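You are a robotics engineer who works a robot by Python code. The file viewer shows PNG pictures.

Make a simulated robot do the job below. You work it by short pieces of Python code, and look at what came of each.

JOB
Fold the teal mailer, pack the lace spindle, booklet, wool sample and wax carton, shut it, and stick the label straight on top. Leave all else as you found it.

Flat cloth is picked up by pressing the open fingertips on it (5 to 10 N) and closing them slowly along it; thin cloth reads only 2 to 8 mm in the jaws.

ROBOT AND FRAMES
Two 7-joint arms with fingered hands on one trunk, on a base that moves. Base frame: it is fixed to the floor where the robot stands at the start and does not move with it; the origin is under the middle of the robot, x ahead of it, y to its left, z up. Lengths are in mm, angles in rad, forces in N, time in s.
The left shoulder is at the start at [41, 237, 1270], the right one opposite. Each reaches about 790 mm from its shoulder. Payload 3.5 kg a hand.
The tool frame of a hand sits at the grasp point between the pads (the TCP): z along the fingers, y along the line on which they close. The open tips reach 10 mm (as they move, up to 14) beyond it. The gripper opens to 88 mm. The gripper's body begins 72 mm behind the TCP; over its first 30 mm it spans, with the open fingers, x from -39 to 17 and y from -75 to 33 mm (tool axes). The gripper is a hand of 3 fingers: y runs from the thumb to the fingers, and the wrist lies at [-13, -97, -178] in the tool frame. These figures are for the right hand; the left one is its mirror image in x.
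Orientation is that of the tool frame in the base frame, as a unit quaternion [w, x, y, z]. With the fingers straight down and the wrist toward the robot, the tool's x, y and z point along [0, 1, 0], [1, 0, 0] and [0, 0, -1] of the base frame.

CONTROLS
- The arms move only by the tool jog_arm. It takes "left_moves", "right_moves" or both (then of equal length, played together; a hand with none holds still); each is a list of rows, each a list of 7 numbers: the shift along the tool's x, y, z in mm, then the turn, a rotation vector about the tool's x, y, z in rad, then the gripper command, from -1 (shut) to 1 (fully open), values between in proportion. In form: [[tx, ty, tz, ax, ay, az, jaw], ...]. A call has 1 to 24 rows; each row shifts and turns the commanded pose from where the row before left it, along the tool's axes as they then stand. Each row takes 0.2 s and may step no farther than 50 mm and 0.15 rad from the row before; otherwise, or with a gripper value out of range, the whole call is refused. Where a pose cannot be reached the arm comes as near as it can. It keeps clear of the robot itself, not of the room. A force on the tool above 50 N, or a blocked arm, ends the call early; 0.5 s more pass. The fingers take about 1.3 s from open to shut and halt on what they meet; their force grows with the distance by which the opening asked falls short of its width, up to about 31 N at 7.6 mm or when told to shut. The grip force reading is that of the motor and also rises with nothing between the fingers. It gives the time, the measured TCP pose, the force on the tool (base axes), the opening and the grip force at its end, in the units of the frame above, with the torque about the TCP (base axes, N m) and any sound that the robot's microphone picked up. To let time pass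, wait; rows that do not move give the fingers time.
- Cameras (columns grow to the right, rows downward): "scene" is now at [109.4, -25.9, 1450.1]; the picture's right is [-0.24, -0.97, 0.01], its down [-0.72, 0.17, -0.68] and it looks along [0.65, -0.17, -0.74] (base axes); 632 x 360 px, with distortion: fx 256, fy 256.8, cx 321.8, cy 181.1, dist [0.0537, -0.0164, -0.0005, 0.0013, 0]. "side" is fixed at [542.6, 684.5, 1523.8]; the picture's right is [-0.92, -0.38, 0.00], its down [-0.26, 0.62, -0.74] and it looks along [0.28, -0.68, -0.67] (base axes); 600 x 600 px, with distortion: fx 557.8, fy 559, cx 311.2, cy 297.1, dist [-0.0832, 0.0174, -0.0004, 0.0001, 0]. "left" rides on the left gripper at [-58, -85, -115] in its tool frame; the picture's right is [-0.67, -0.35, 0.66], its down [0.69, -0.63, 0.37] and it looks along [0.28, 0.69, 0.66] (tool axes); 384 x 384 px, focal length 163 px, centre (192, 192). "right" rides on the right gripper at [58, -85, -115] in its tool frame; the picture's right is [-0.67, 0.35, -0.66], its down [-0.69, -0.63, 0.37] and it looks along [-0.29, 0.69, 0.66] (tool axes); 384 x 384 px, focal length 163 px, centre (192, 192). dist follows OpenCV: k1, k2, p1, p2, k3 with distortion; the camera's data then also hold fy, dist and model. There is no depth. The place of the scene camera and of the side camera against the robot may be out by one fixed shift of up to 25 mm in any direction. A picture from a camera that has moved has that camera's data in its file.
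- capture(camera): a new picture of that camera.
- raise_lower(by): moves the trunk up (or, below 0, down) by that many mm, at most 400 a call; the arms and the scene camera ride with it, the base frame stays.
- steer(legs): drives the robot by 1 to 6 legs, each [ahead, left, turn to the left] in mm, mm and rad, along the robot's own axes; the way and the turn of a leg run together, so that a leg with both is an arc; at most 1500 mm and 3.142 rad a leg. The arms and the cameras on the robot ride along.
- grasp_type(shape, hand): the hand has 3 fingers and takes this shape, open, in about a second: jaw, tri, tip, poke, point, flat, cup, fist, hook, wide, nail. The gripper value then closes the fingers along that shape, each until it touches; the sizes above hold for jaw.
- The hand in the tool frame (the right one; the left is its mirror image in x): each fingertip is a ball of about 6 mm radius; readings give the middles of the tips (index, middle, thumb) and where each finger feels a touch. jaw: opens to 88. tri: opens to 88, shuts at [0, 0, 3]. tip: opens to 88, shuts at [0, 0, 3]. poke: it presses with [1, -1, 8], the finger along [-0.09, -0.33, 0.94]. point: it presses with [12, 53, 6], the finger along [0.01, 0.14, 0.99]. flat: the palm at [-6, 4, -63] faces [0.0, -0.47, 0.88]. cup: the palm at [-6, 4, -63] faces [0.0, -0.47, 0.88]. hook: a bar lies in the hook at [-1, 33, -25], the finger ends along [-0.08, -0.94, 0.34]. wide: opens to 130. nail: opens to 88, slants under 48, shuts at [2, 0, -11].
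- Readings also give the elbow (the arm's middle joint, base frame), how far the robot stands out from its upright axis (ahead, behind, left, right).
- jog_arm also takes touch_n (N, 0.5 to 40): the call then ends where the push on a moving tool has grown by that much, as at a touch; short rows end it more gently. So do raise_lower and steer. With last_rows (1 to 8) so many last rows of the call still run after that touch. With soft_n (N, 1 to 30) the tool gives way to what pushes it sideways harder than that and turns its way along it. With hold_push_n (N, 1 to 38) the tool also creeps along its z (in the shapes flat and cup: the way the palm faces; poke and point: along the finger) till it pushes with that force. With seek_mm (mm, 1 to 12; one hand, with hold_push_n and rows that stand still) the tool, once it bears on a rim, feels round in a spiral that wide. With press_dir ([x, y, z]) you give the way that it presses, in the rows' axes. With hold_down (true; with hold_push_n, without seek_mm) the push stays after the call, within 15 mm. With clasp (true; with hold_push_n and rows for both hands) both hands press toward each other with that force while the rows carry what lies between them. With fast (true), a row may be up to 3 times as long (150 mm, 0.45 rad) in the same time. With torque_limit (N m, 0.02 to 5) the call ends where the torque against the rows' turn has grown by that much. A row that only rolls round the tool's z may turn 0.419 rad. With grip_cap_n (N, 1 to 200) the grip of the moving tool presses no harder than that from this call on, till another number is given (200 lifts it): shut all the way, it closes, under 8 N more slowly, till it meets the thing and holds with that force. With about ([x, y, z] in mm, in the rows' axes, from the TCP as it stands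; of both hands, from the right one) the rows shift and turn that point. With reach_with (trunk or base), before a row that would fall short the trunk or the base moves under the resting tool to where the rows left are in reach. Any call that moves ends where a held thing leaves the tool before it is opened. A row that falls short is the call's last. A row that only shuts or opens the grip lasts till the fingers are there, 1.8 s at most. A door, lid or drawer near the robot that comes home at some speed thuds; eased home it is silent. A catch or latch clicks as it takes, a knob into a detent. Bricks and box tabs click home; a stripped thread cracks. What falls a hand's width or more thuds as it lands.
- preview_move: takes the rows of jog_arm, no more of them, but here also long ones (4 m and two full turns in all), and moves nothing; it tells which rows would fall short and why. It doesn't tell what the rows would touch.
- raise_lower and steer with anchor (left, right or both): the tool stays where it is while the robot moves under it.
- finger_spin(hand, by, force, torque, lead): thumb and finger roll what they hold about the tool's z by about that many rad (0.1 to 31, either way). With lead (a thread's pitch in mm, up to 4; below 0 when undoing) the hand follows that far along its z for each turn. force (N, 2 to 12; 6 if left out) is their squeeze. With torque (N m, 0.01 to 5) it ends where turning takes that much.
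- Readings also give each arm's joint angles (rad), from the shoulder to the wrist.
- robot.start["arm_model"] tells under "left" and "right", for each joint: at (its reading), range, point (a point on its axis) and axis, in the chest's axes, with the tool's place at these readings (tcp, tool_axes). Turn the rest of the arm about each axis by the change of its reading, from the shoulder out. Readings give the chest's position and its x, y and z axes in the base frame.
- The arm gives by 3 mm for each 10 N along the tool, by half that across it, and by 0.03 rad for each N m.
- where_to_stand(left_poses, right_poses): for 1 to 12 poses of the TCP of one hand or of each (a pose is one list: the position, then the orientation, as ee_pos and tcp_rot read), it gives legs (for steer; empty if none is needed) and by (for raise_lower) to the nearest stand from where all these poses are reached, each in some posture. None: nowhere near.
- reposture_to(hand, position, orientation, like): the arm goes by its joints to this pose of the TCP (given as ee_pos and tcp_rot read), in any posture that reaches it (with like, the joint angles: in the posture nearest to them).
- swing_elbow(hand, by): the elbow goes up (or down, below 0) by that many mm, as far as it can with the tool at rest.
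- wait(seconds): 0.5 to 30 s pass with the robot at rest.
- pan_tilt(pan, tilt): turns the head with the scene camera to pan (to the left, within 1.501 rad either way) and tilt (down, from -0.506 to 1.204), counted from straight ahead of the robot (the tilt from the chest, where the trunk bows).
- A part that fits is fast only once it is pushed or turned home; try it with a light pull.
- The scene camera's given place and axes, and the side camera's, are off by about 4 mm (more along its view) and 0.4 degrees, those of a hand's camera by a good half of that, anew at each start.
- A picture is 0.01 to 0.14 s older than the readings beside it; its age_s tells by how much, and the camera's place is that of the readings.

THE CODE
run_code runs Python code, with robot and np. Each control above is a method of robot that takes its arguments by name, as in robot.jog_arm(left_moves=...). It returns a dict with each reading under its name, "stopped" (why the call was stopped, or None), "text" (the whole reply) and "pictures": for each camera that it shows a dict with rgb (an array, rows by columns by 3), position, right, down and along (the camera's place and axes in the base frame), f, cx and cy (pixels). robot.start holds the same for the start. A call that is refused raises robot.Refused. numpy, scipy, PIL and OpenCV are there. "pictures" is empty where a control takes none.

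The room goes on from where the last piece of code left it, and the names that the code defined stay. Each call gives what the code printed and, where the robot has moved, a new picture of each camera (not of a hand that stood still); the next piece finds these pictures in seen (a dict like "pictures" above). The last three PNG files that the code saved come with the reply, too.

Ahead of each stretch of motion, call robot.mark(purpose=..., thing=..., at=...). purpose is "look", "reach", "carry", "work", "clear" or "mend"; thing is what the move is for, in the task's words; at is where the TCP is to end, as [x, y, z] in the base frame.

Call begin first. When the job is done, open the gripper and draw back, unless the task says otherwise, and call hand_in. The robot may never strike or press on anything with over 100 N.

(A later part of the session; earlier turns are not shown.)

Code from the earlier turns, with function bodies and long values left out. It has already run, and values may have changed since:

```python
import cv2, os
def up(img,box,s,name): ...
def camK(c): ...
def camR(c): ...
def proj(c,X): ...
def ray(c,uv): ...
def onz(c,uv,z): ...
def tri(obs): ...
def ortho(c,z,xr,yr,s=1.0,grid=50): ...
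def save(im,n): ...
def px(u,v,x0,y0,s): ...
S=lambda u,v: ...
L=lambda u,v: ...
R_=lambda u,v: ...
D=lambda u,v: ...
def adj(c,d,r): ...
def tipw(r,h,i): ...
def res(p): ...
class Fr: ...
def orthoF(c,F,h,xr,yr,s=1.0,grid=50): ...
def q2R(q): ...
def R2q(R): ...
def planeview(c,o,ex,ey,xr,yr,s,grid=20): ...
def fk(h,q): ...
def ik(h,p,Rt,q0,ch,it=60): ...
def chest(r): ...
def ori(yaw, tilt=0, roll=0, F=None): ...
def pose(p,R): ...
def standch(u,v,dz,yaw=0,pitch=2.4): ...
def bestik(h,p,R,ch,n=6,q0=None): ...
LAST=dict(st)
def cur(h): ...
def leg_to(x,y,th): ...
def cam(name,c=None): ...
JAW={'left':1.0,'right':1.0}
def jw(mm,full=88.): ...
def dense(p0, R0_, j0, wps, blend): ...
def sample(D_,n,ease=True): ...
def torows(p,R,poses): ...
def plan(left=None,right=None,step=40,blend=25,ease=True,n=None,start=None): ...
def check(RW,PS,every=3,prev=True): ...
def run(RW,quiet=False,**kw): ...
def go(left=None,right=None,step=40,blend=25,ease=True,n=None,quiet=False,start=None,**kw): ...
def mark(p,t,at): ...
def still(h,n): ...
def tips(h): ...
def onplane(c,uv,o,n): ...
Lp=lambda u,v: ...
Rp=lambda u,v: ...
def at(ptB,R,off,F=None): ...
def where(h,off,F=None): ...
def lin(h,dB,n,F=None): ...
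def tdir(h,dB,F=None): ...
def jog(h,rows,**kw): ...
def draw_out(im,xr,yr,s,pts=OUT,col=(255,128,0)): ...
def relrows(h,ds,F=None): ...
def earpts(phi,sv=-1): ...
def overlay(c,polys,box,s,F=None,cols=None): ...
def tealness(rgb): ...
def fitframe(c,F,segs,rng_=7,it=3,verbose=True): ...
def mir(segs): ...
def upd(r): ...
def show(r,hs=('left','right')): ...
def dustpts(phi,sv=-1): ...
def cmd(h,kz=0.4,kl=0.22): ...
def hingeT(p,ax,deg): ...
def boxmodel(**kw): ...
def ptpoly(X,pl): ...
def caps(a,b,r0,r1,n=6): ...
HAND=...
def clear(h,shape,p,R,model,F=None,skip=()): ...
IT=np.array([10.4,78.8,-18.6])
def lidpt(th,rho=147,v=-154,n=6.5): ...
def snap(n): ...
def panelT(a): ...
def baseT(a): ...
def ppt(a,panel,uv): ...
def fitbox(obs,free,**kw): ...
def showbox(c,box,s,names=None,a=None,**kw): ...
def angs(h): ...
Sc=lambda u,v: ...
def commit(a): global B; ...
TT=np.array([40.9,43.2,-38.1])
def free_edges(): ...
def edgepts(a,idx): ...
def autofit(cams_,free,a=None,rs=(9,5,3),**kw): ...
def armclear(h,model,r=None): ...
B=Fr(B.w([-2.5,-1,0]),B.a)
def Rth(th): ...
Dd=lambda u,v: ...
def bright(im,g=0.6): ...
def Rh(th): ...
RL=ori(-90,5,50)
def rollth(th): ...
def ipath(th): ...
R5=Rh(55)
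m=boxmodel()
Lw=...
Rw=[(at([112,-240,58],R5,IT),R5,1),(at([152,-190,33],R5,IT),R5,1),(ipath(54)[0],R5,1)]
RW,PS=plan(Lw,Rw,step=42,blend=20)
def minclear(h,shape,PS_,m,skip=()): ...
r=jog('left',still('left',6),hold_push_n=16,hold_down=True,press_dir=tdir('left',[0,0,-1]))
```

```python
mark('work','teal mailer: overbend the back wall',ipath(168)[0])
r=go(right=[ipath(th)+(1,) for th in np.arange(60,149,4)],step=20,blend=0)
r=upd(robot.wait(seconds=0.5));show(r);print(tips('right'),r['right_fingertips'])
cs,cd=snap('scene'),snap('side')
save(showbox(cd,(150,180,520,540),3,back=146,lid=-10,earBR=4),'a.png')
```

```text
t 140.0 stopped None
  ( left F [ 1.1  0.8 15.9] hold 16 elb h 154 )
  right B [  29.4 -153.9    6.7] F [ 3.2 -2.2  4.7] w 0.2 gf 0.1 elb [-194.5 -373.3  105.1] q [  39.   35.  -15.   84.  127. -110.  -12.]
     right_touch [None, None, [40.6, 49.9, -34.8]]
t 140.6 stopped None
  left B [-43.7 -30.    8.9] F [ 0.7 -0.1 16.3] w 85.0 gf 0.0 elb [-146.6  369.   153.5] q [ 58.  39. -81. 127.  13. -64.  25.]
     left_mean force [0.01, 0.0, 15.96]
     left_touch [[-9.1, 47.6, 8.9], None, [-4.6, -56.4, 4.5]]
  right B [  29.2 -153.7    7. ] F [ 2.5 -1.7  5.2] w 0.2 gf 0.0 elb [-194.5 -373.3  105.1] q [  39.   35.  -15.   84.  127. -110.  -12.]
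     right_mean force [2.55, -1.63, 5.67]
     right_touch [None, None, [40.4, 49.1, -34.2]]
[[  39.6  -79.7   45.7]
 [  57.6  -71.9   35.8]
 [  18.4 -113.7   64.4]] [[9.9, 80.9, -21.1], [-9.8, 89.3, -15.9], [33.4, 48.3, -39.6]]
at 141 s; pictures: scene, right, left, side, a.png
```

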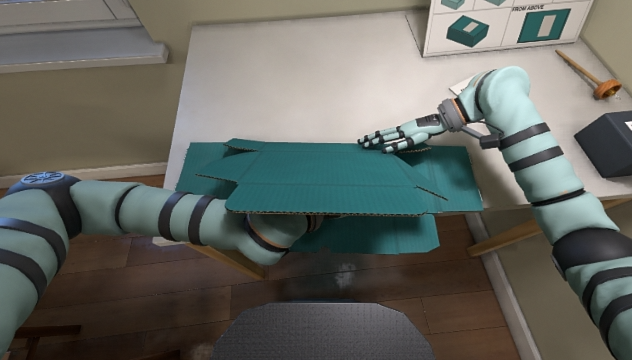

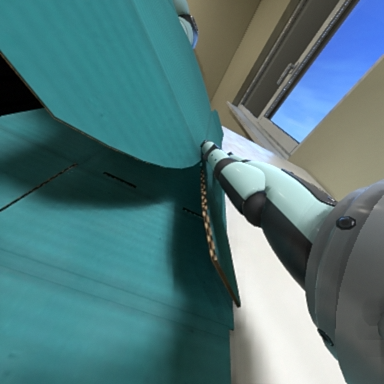

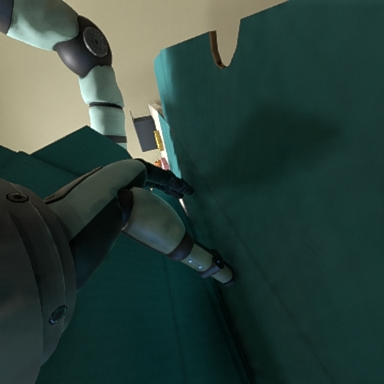

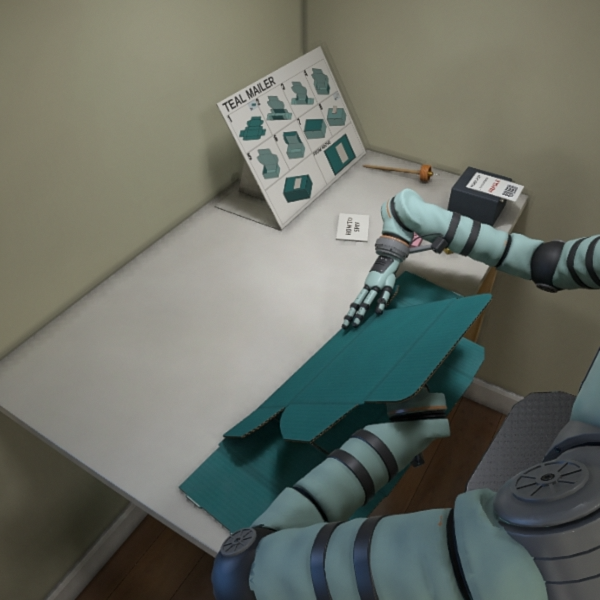

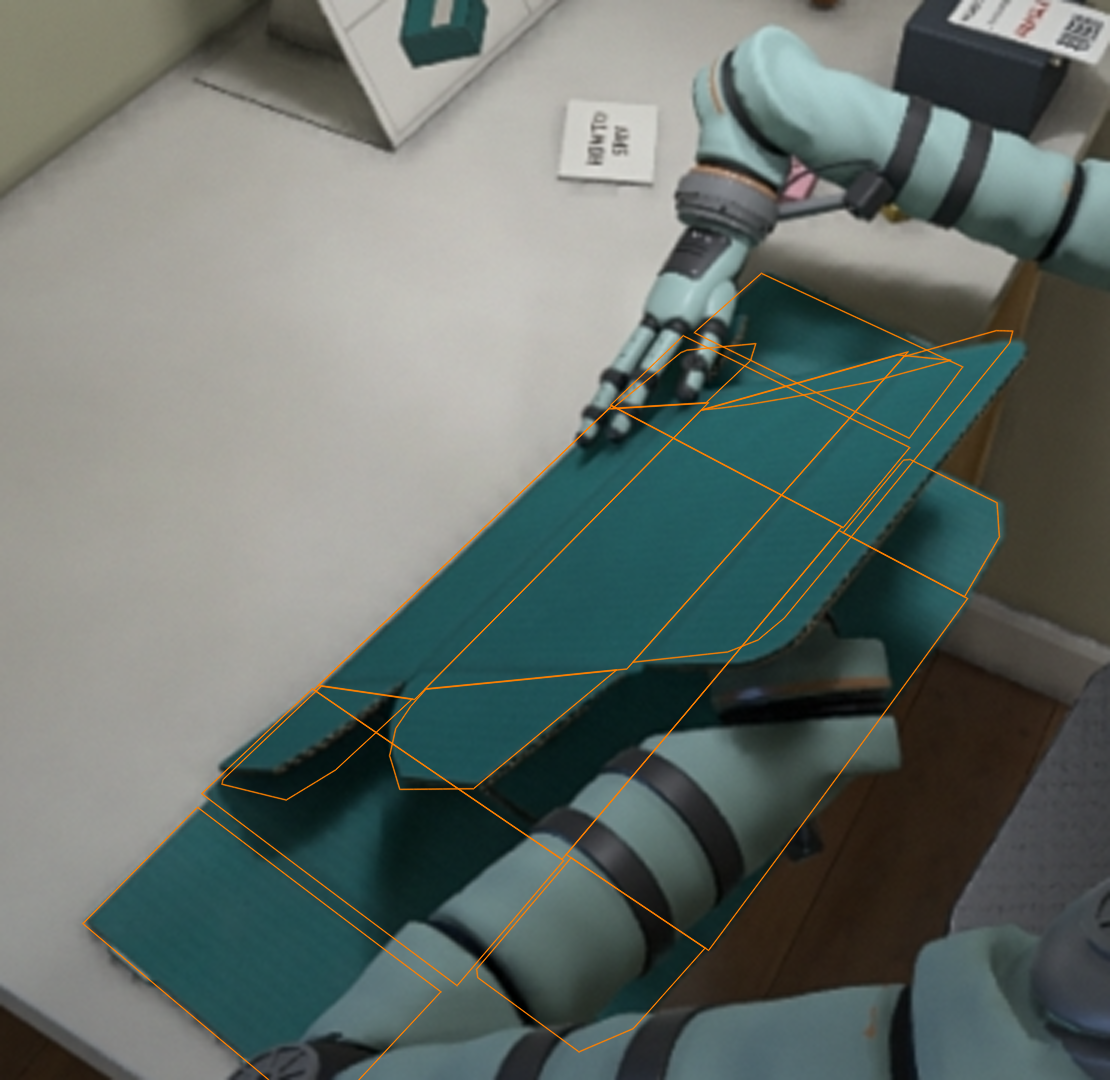

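```python
up(bright(cd['rgb'],.7),(200,370,400,470),7,'a.png');up(bright(cs['rgb'],.7),(170,120,470,260),5,'b.png')
cl=snap('left');up(bright(cl['rgb'],.5),(0,100,384,384),3,'c.png')
Dd=lambda u,v:px(u,v,150,180,3)
obs=[(cd,'earBL',(146,212),Dd(277,772)),(cd,'earBL',(87,211),Dd(220,766)),(cd,'back',(164,134.5),Dd(403,683)),(cd,'dustL',(291,201),Dd(482,785)),(cd,'dustL',(233,201),Dd(400,778)),(cd,'lid',(324,126.5),Dd(640,668))]
a=fitbox(obs,['back','lid','earBL','dustL'],back=139,lid=0)
p,R=cur('left');m=boxmodel(**a);print(clear('left','jaw',p,R,m),armclear('left',m))
```

```text
{'back': 139.0, 'lid': 0.9, 'earBL': -6.3, 'dustL': 0.4} res [2.8 2.5 0.3 3.  2.  3.8]
{'palm': '41 lid', 'wrist': '12 tuck', 'cam': '13 table', 'index': '2 table', 'middle': '12 table', 'thumb': '1 table'} {'back': 150, 'lid': 16, 'tuck': 8, 'earBR': 247, 'dustR': 171, 'earBL': 152, 'dustL': 20}
at 141 s; pictures: a.png, b.png, c.png
```

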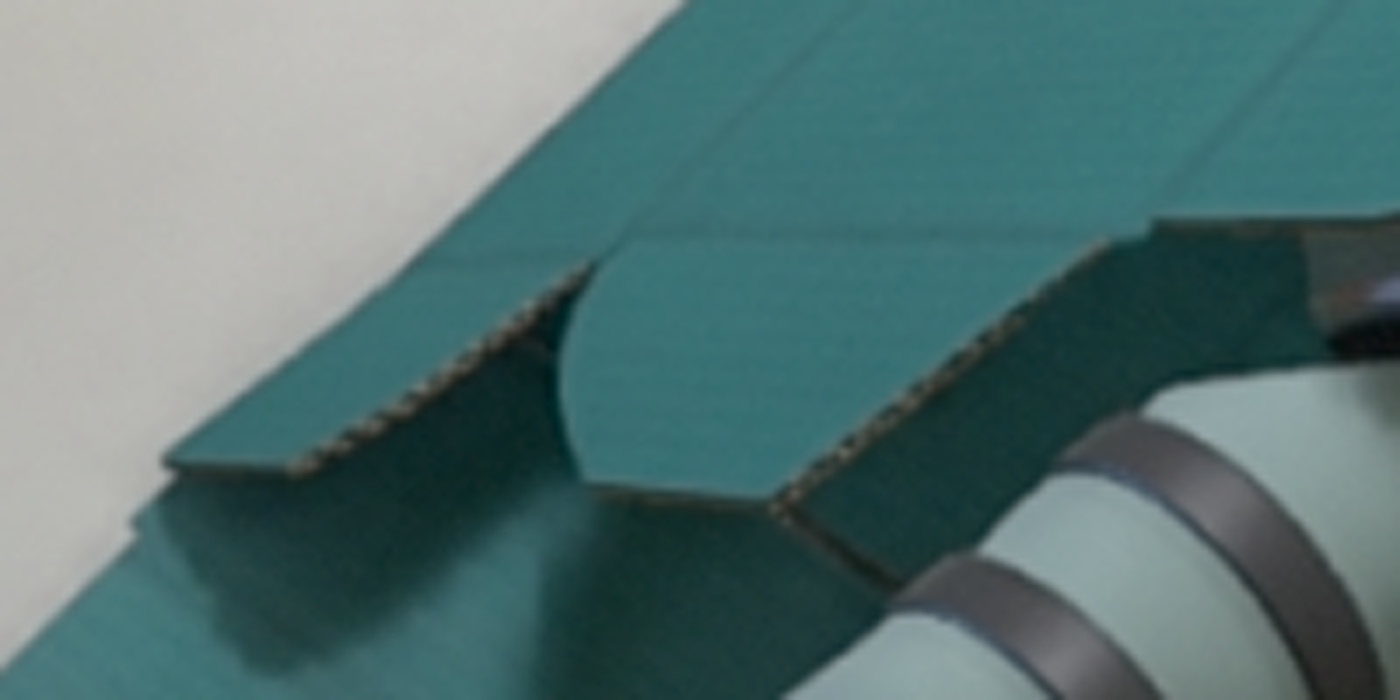

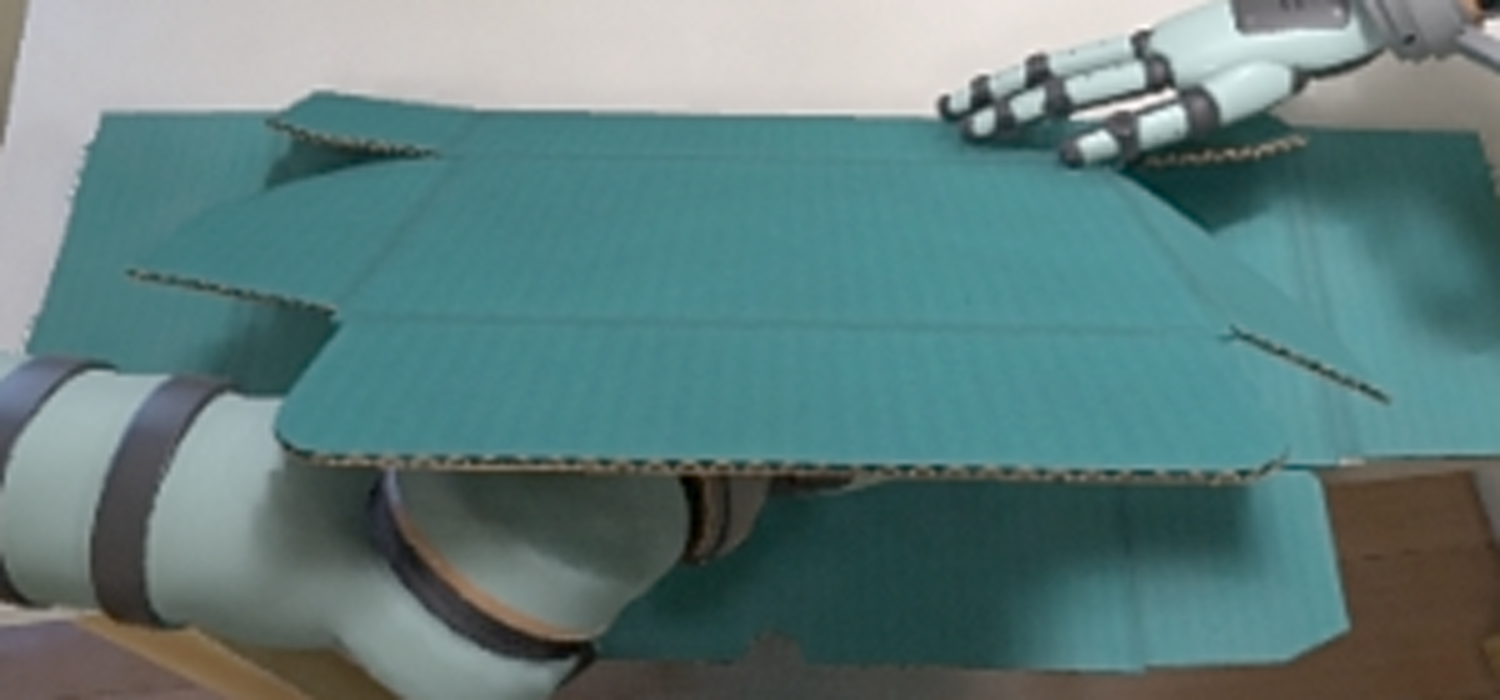

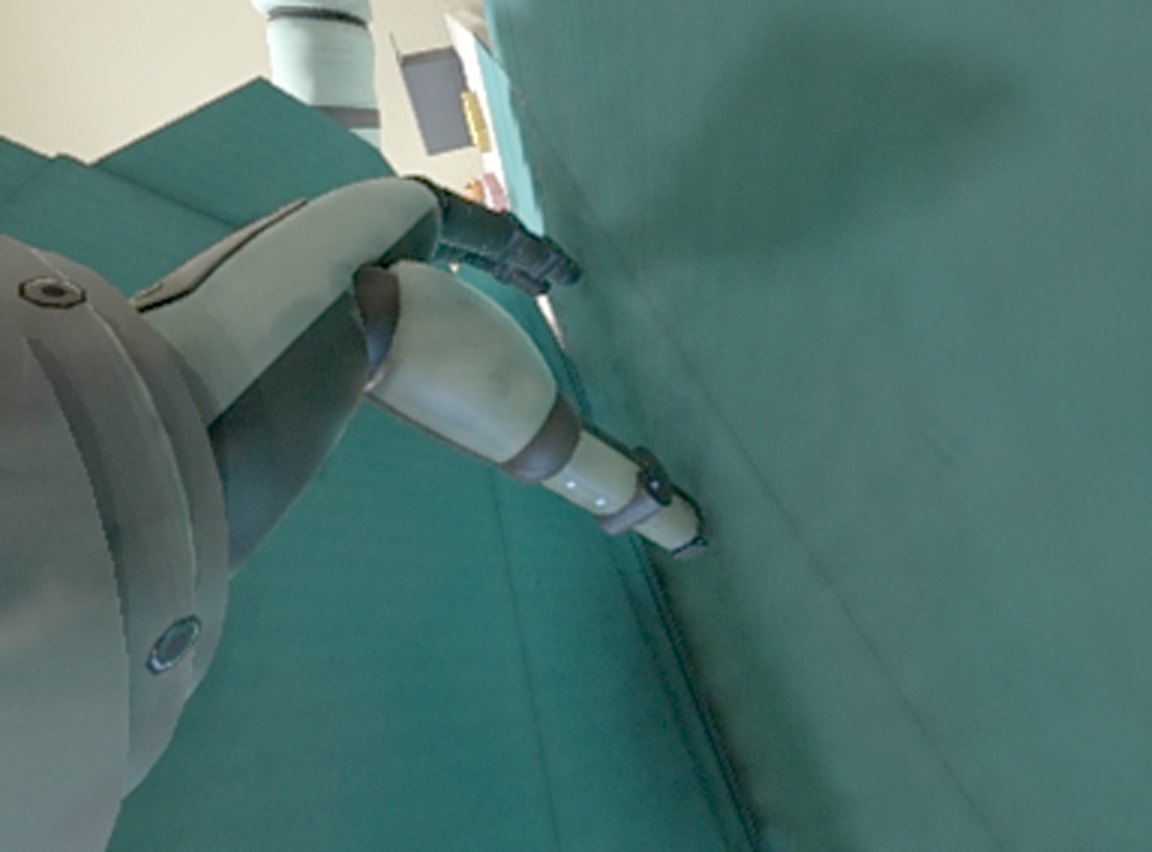

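```python
r=go(right=[ipath(th)+(1,) for th in (152,156,160)],step=3,blend=0,ease=False,touch_n=6)
r=upd(robot.wait(seconds=0.5));show(r);print(tips('right'),r['right_fingertips'])
cs2,cd2=snap('scene'),snap('side')
save(np.vstack([cv2.resize(bright(c['rgb'][270:470,190:520],.7),None,fx=3,fy=3,interpolation=cv2.INTER_CUBIC) for c in(cd,cd2)]),'a.png')
up(bright(cs2['rgb'],.7),(170,120,470,260),5,'b.png')
```

```text
t 142.1 stopped stopped in row 5 (right hand): the force on the tool changed by as much as was asked; the commanded pose now lies on the row's line, as far along as the tool got
  ( left F [ 0.6  0.5 16.1] hold 16 elb h 153 )
  right B [  26.2 -152.3    6.7] F [2.1 0.6 6.3] w 0.2 gf 0.1 elb [-200.3 -378.4  102.8] q [  38.   35.  -14.   85.  126. -109.  -14.]
     right_touch [None, None, [38.0, 49.7, -31.8]]
t 142.6 stopped None
  left B [-44.3 -29.1  10.2] F [-0.4  1.2 16.4] w 85.7 gf 0.0 elb [-146.6  369.   153.5] q [ 58.  39. -81. 127.  13. -64.  25.]
     left_mean force [0.06, 0.78, 16.59]
     left_touch [[-7.8, 45.9, 9.0], None, [-3.7, -54.7, 5.2]]
  right B [  27.8 -153.2    6.6] F [2.3 0.6 5.6] w 0.2 gf 0.1 elb [-200.3 -378.4  102.8] q [  38.   35.  -14.   86.  126. -109.  -14.]
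     right_mean force [2.26, 0.22, 5.6]
     right_touch [None, None, [38.9, 49.0, -32.0]]
[[  37.   -79.5   46.3]
 [  55.5  -71.8   37.1]
 [  14.7 -113.7   62.4]] [[9.9, 80.9, -21.1], [-9.8, 89.3, -15.9], [33.1, 47.9, -38.2]]
at 143 s; pictures: scene, side, a.png, b.png
```

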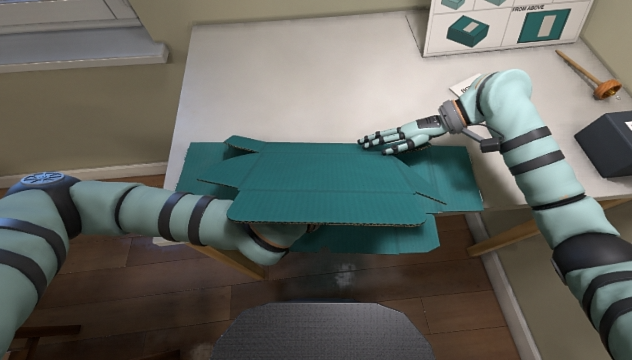

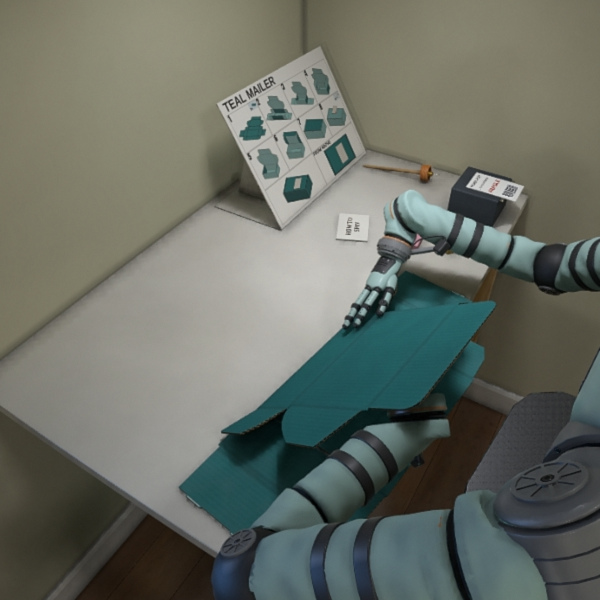

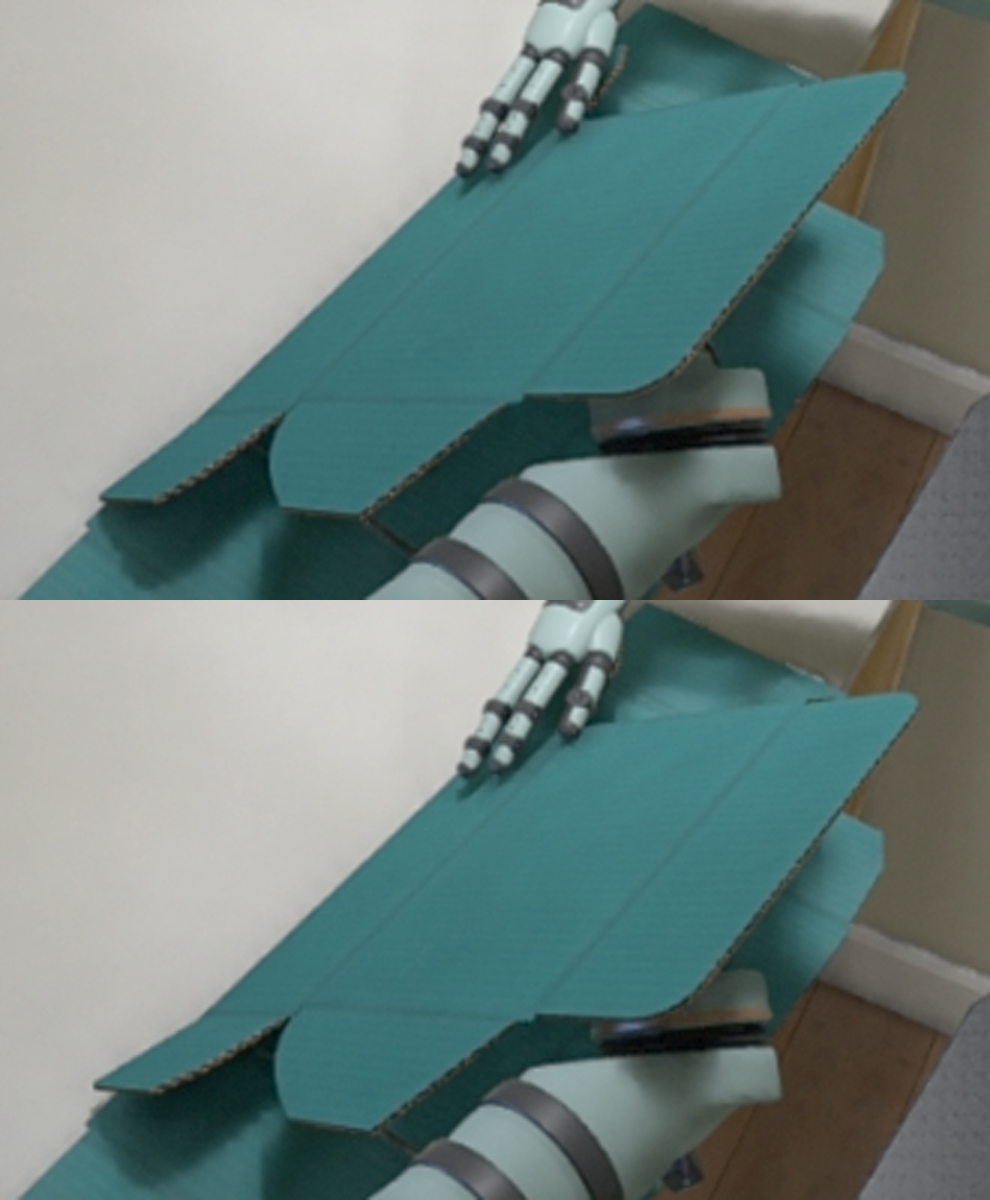

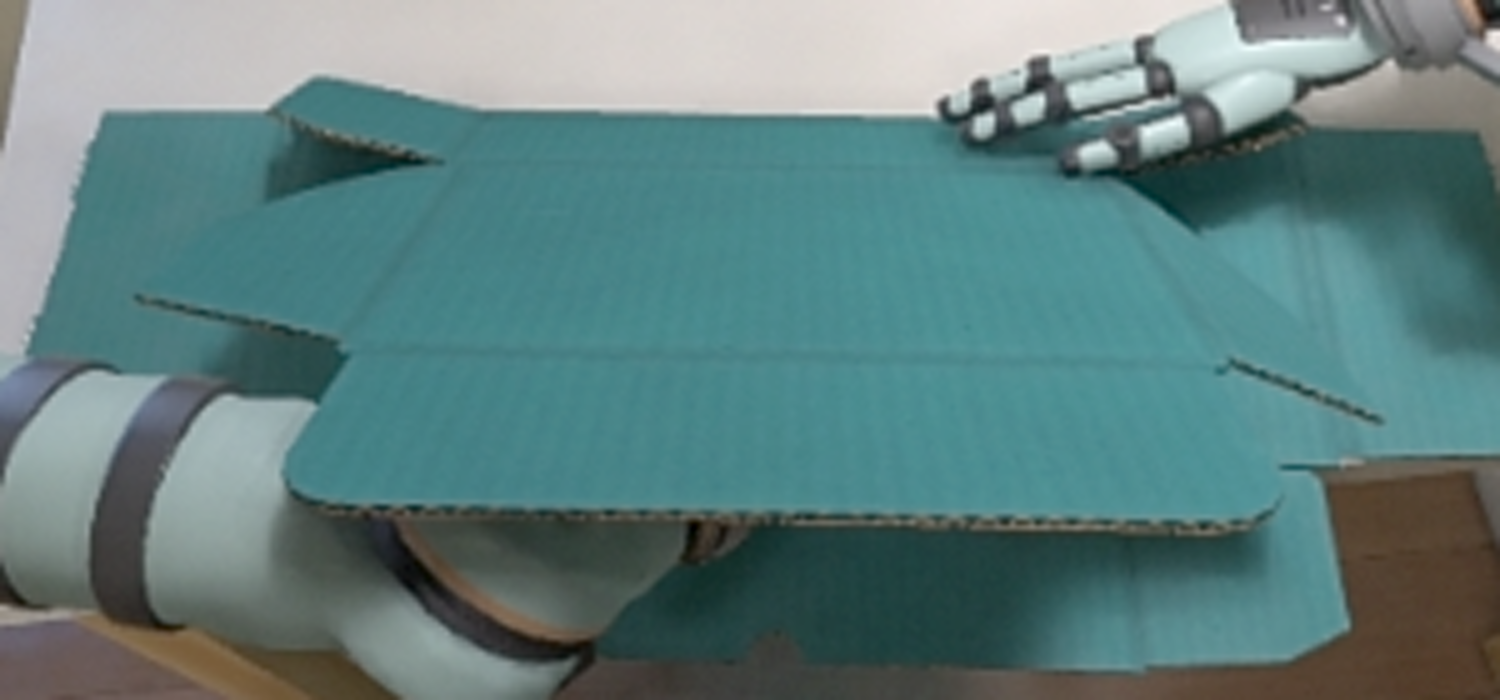

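```python
cs=snap('scene');cd=snap('side');cl=snap('left');cr=snap('right')
from PIL import Image
Image.fromarray(cs['rgb']).resize((1264,720),Image.LANCZOS).save('s1.png')
Image.fromarray(cd['rgb']).resize((1200,1200),Image.LANCZOS).save('s2.png')
print(B.l(cur('left')[0]),B.l(cur('right')[0]),angs('left'),angs('right'))
```

```text
[-44.3 -29.1  10.2] [  27.8 -153.2    6.6] [-90.2  50.5   4.8] [84.9 18.1 12.9]
at 143 s; pictures: s1.png, s2.png
```

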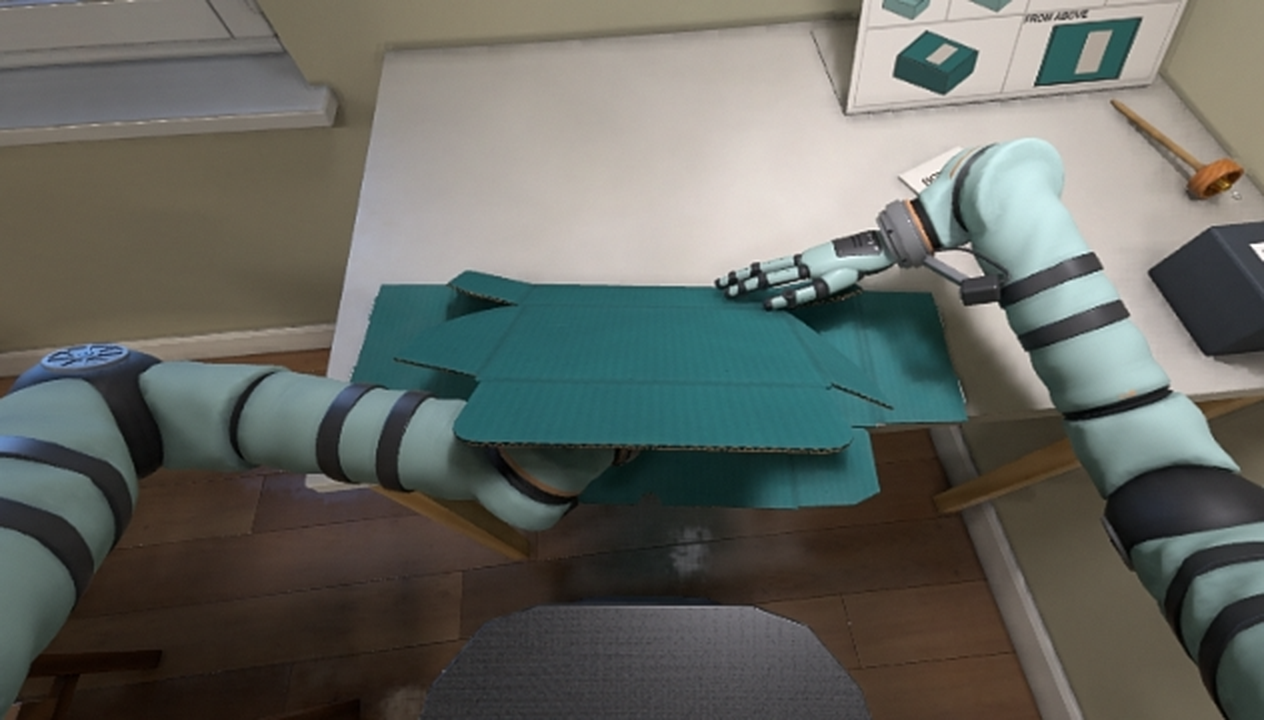

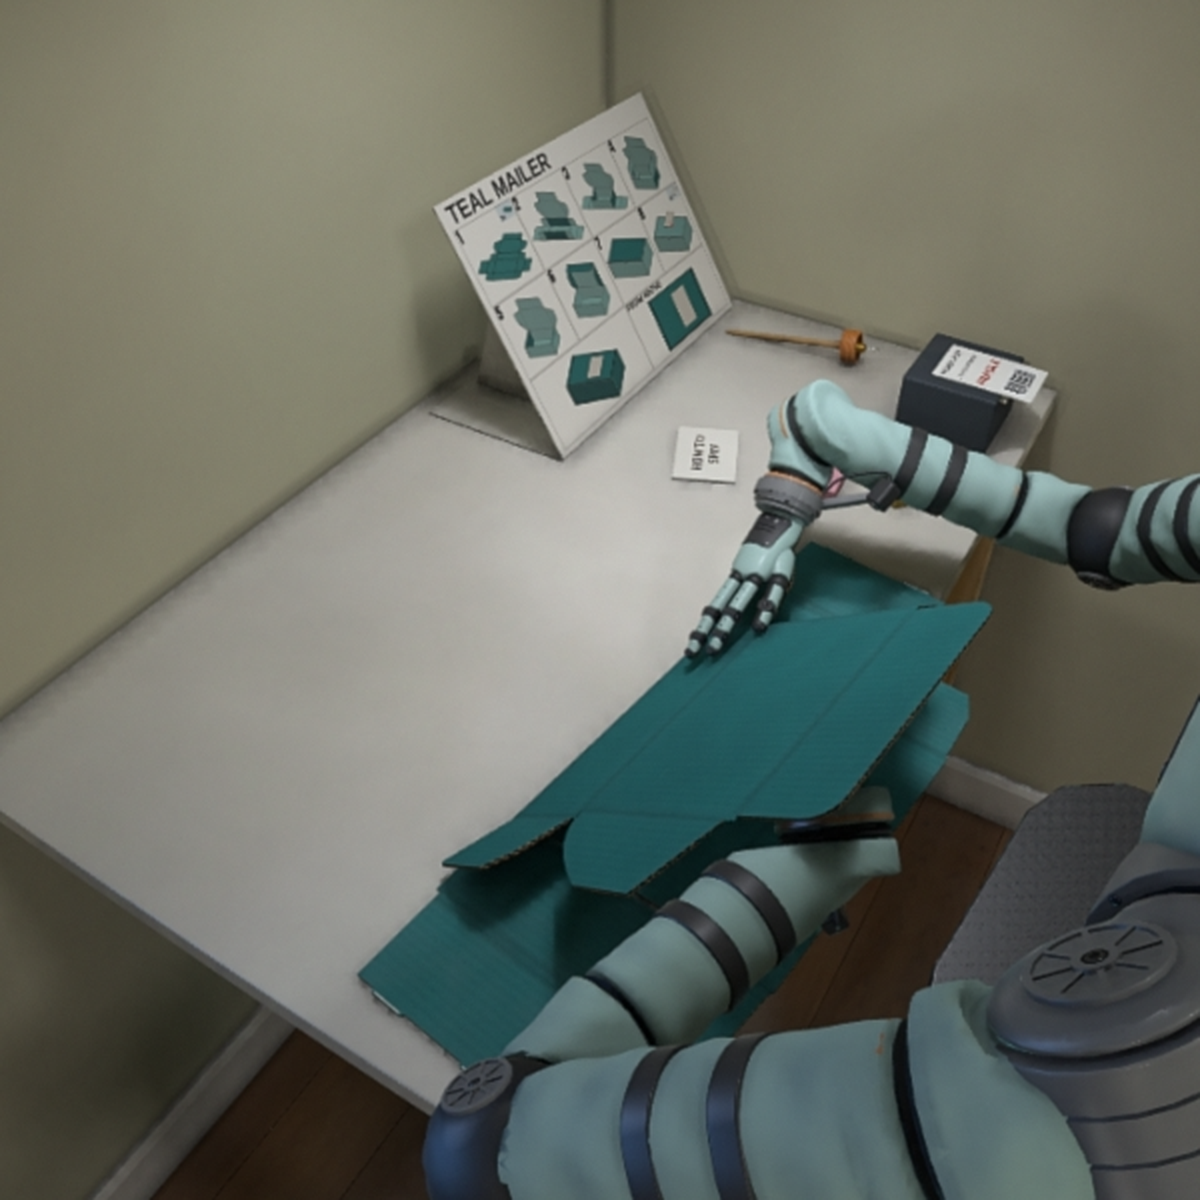

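```python
for th in [150,140,125,110,95,80,68,58,50]:
    p,R=ipath(th);print(th,B.l(p),B.l(p+R@IT),B.l(p+R@TT))
print(LAST['right_contact_force'],LAST['left_contact_force'],JAW)
print(HAND.keys())
for k,v in HAND['flat'].items(): print(k,[(np.round(a_[0]).tolist(),a_[1]) for a_ in v][::max(1,len(v)//4)])
for k,v in HAND['jaw'].items(): print(k,[(np.round(a_[0]).tolist(),a_[1]) for a_ in v][::max(1,len(v)//4)])
```

```text
150 [  25.5 -153.2    1.7] [ 32.4 -80.   37.2] [   3.8 -116.5   58. ]
140 [  27.2 -152.8   10.7] [ 39.3 -80.   45.6] [  13.4 -116.4   69.7]
125 [  34.5 -152.2   23.6] [ 53.5 -80.   56.5] [  32.1 -116.5   84.5]
110 [  49.6 -151.7   33.6] [ 73.6 -80.   64.4] [  55.8 -116.7   94.6]
95 [  76.5 -151.7   34.4] [100.5 -80.   65.2] [  81.6 -116.3   95.3]
80 [ 109.4 -150.6   20.4] [130.1 -80.   55.8] [ 104.6 -115.6   81.6]
68 [ 132.1 -149.4    1.8] [147.2 -80.   42. ] [ 115.6 -114.8   61.1]
58 [ 144.6 -148.7  -13.3] [153.7 -80.   29.9] [ 118.5 -114.3   42.7]
50 [ 147.1 -148.7  -22.6] [156.2 -80.   20.6] [ 121.  -114.3   33.3]
[2.4, 0.0, 5.6] [-0.1, 1.3, 16.4] {'left': 1.0, 'right': 1.0}
dict_keys(['flat', 'jaw'])
palm [([-4.0, 18.0, -70.0], np.float64(16.0)), ([-5.0, 7.0, -75.0], np.float64(17.6)), ([-6.0, -3.0, -80.0], np.float64(19.2)), ([-8.0, -14.0, -85.0], np.float64(20.8)), ([-9.0, -24.0, -90.0], np.float64(22.4)), ([-10.0, -35.0, -95.0], np.float64(24.0))]
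wrist [([-12.0, -55.0, -115.0], np.float64(38.0)), ([-12.0, -63.0, -128.0], np.float64(40.4)), ([-12.0, -72.0, -140.0], np.float64(42.8)), ([-13.0, -80.0, -153.0], np.float64(45.2)), ([-13.0, -89.0, -165.0], np.float64(47.6)), ([-13.0, -97.0, -178.0], np.float64(50.0))]
cam [([25.0, -72.0, -125.0], np.float64(10.0)), ([37.0, -79.0, -123.0], np.float64(14.0)), ([50.0, -85.0, -122.0], np.float64(18.0)), ([62.0, -92.0, -120.0], np.float64(22.0))]
index [([10.0, 79.0, -19.0], np.float64(6.5)), ([10.0, 66.0, -29.0], np.float64(7.0)), ([9.0, 54.0, -39.0], np.float64(7.5)), ([9.0, 41.0, -49.0], np.float64(8.0)), ([8.0, 29.0, -60.0], np.float64(8.5)), ([8.0, 16.0, -70.0], np.float64(9.0))]
middle [([-9.0, 86.0, -14.0], np.float64(6.5)), ([-10.0, 72.0, -24.0], np.float64(7.0)), ([-11.0, 59.0, -35.0], np.float64(7.5)), ([-11.0, 46.0, -45.0], np.float64(8.0)), ([-12.0, 33.0, -56.0], np.float64(8.5)), ([-13.0, 20.0, -66.0], np.float64(9.0))]
thumb [([41.0, 43.0, -38.0], np.float64(6.5)), ([36.0, 29.0, -46.0], np.float64(8.4)), ([32.0, 14.0, -55.0], np.float64(10.3)), ([27.0, -1.0, -63.0], np.float64(12.200000000000001)), ([23.0, -15.0, -72.0], np.float64(14.100000000000001)), ([18.0, -30.0, -80.0], np.float64(16.0))]
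palm [([-4.0, 18.0, -70.0], np.float64(16.0)), ([-5.0, 7.0, -75.0], np.float64(17.6)), ([-6.0, -3.0, -80.0], np.float64(19.2)), ([-8.0, -14.0, -85.0], np.float64(20.8)), ([-9.0, -24.0, -90.0], np.float64(22.4)), ([-10.0, -35.0, -95.0], np.float64(24.0))]
wrist [([-12.0, -55.0, -115.0], np.float64(38.0)), ([-12.0, -63.0, -128.0], np.float64(40.4)), ([-12.0, -72.0, -140.0], np.float64(42.8)), ([-13.0, -80.0, -153.0], np.float64(45.2)), ([-13.0, -89.0, -165.0], np.float64(47.6)), ([-13.0, -97.0, -178.0], np.float64(50.0))]
cam [([25.0, -72.0, -125.0], np.float64(10.0)), ([37.0, -79.0, -123.0], np.float64(14.0)), ([50.0, -85.0, -122.0], np.float64(18.0)), ([62.0, -92.0, -120.0], np.float64(22.0))]
index [([5.0, 49.0, 2.0], np.float64(6.5)), ([6.0, 51.0, -18.0], np.float64(7.5)), ([7.0, 52.0, -28.0], np.float64(8.0)), ([8.0, 29.0, -56.0], np.float64(8.666666666666666))]
middle [([-9.0, 50.0, 3.0], np.float64(6.5)), ([-11.0, 53.0, -16.0], np.float64(7.5)), ([-12.0, 54.0, -26.0], np.float64(8.0)), ([-13.0, 34.0, -53.0], np.float64(8.666666666666666))]
thumb [([0.0, -50.0, 1.0], np.float64(6.5)), ([0.0, -46.0, -13.0], np.float64(8.4)), ([0.0, -41.0, -27.0], np.float64(10.3)), ([0.0, -37.0, -40.0], np.float64(12.200000000000001)), ([0.0, -32.0, -54.0], np.float64(14.100000000000001)), ([0.0, -28.0, -68.0], np.float64(16.0))]
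at 143 s; pictures: none, as the robot has not moved
```

```python
wp=[(*ipath(th),None) for th in [135,120,105,92,80,70]]
p,R=ipath(70)
p1=p+B.d([20,-15,6]);p2=p+B.d([22,-150,45])
wp+=[(p1,R,None),(p2,R,None)]
RW,PS=plan(right=wp,step=28,blend=15,start={'right':cmd('right')})
print(len(RW['right']));check(RW,PS,4)
m=boxmodel(back=63,earBR=0,earBL=-10)
print(minclear('right','flat',PS['right'][-7:],m))
print(B.l(p2))
```

```text
18
right 3 tcp [  34.3 -152.3   22. ] err 0 q [  48.   36.  -22.   70.  140. -117.   -4.] elb [-157.7 -366.1  132.3] wr [ 119.4 -291.1  143.1]
right 7 tcp [  98.4 -151.1   25.6] err 0 q [  62.   30.  -23.   41.  141. -121.  -12.] elb [-104.6 -317.7  175.8] wr [ 180.  -294.8  143.3]
right 11 tcp [ 146.  -166.2   11.2] err 0 q [  66.   29.  -18.   31.  130. -111.  -34.] elb [ -94.1 -306.7  189.7] wr [ 189.2 -314.7  142.5]
right 14 tcp [ 150.1 -244.1   34. ] err 4 q [  72.   33.   -9.   15.  128. -125.  -37.] elb [ -72.5 -308.4  251. ] wr [ 189.2 -391.6  166.6]
right 15 tcp [ 150.5 -270.5   41.6] err 11 q [  72.   27.   50.   21.   80. -143.  -30.] elb [ -79.5 -337.5  261.6] wr [ 180.4 -421.8  172.7]
right 16 tcp [ 150.8 -290.4   47.3] err 18 q [  73.   28.   61.   21.   71. -146.  -30.] elb [ -85.  -351.1  261.5] wr [ 173.  -443.3  175. ]
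right 17 tcp [ 150.9 -299.6   50. ] err 22 q [  73.   29.   61.   21.   71. -147.  -30.] elb [ -87.  -356.   262.6] wr [ 169.5 -453.1  177. ]
right hand would fall short: row 16, 17 (row 16: the arm is stretched; short by 27.0 mm and 0.0 rad; the last pose is in reach with the trunk moved by -100.0 mm; with reach_with the robot looks for a place from which the rows are in reach)
right fingertips at the last pose, as now bent (base frame): [[822.0, -158.0, 895.0], [841.0, -157.0, 886.0], [790.0, -185.0, 912.0]]
{'palm': '40 earBR', 'wrist': '51 earBR', 'cam': '71 earBR', 'index': '35 dustR', 'middle': '36 table', 'thumb': '4 back'}
[ 150.9 -299.6   50. ]
at 143 s; pictures: scene, side
```

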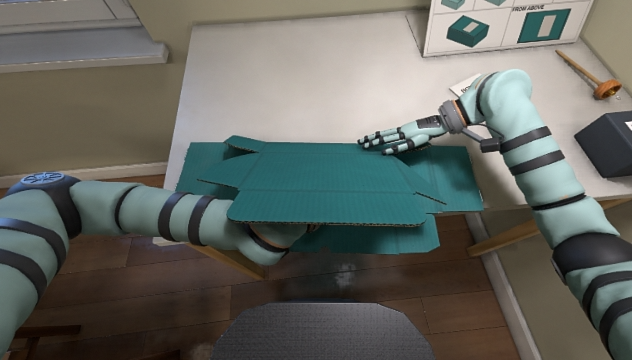

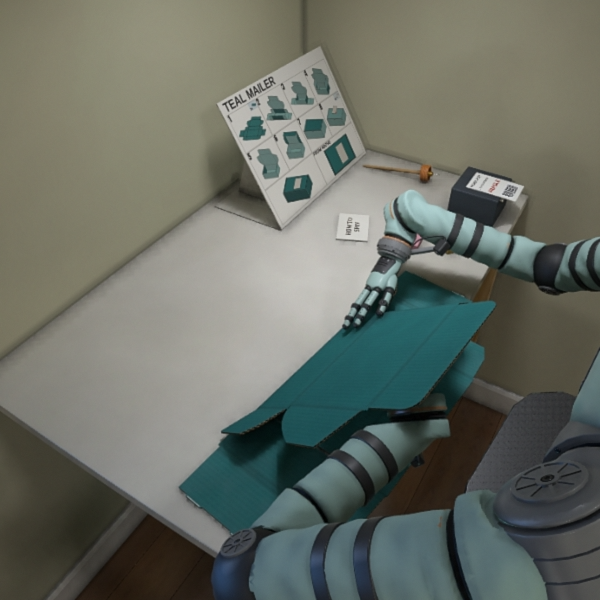

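```python
wp=[(*ipath(th),None) for th in [135,120,105,92,80,70]]
p,R=ipath(70)
p1=p+B.d([20,-15,6])
Ra=ori(70,18,15);pa=at([168,-175,52],Ra,IT)
Rb=ori(52,20,8);pb=at([150,-250,62],Rb,IT)
wp+=[(p1,R,None),(pa,Ra,None),(pb,Rb,None)]
RW,PS=plan(right=wp,step=28,blend=15,start={'right':cmd('right')})
print(len(RW['right']));check(RW,PS,4,prev=False)
m=boxmodel(back=63,earBR=0,earBL=-10)
for P_ in PS['right'][-10:]: print(clear('right','flat',P_[0],P_[1],m))
```

```text
19
right 3 tcp [  35.2 -152.2   23.1] err 0 q [  49.   36.  -22.   69.  141. -117.   -3.] elb [-155.5 -365.1  134.1] wr [ 122.  -291.2  142.7]
right 7 tcp [ 103.5 -150.9   23.2] err 0 q [  62.   30.  -23.   41.  139. -119.  -14.] elb [-104.6 -317.1  175.4] wr [ 180.1 -295.3  143.3]
right 11 tcp [ 147.8 -180.7   10.5] err 0 q [  63.   31.  -17.   36.  129. -109.  -33.] elb [-103.7 -322.6  180.5] wr [ 180.9 -331.4  142.3]
right 15 tcp [ 128.7 -270.5   12.4] err 0 q [ 40.  43.  -8.  67. 122. -89. -31.] elb [-193.7 -411.8  134. ] wr [  93.3 -420.4  144.4]
right 18 tcp [ 111.6 -305.9   16.6] err 0 q [ 29.  46.  -2.  79. 116. -79. -29.] elb [-243.4 -438.4  121.5] wr [  42.6 -444.8  147.6]
{'palm': '20 earBR', 'wrist': '29 earBR', 'cam': '59 earBR', 'index': '16 lid', 'middle': '32 table', 'thumb': '-9 earBR'}
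{'palm': '33 earBR', 'wrist': '41 earBR', 'cam': '62 earBR', 'index': '29 dustR', 'middle': '33 table', 'thumb': '-1 back'}
{'palm': '42 earBR', 'wrist': '57 earBR', 'cam': '79 earBR', 'index': '38 earBR', 'middle': '37 table', 'thumb': '7 earBR'}
{'palm': '43 earBR', 'wrist': '60 table', 'cam': '93 table', 'index': '36 earBR', 'middle': '38 table', 'thumb': '6 earBR'}
{'palm': '49 earBR', 'wrist': '59 table', 'cam': '89 table', 'index': '37 earBR', 'middle': '40 table', 'thumb': '6 earBR'}
{'palm': '56 earBR', 'wrist': '61 table', 'cam': '88 table', 'index': '37 earBR', 'middle': '43 table', 'thumb': '9 earBR'}
{'palm': '65 earBR', 'wrist': '63 table', 'cam': '87 table', 'index': '37 earBR', 'middle': '46 table', 'thumb': '16 earBR'}
{'palm': '68 table', 'wrist': '65 table', 'cam': '87 table', 'index': '40 earBR', 'middle': '49 table', 'thumb': '30 earBR'}
{'palm': '69 table', 'wrist': '67 table', 'cam': '86 table', 'index': '44 earBR', 'middle': '51 table', 'thumb': '41 earBR'}
{'palm': '70 table', 'wrist': '67 table', 'cam': '86 table', 'index': '47 earBR', 'middle': '53 table', 'thumb': '47 earBR'}
at 143 s; pictures: none, as the robot has not moved
```

```python
wp=[(*ipath(th),None) for th in [135,120,105,92,80,70]]
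p,R=ipath(70)
p1=p+B.d([26,-15,0])
Ra=ori(70,18,15);pa=at([175,-175,48],Ra,IT)
Rb=ori(52,20,8);pb=at([150,-250,62],Rb,IT)
wp+=[(p1,R,None),(pa,Ra,None),(pb,Rb,None)]
mark('clear','teal mailer back wall',pb)
r=go(right=wp,step=30,blend=15,start={'right':cmd('right')})
cs=snap('scene');cd=snap('side')
a=autofit([cs,cd],['du','dv','yaw','back','lid','dustR','dustL','earBR','earBL'],back=63,earBR=0,earBL=-8)
save(showbox(cs,(150,20,520,280),3,a=a),'s1.png');save(showbox(cd,(150,170,520,560),3,a=a),'s2.png')
```

```text
t 147.4 stopped None
  ( left F [-0.6  2.4 12.7] hold 16 elb h 155 )
  right B [ 111.7 -305.5   17.4] F [-0.9  0.3  0.5] w 0.2 gf 0.0 elb [-245.  -440.8  118.4] q [ 29.  47.  -1.  81. 116. -79. -28.]
{'du': -0.4, 'dv': 0.1, 'yaw': -0.2, 'back': 71.6, 'lid': 2.2, 'dustR': 29.7, 'dustL': 1.4, 'earBR': -0.1, 'earBL': 1.2} n [153, 189] mad 0.44
at 148 s; pictures: scene, right, left, side, s1.png, s2.png
```

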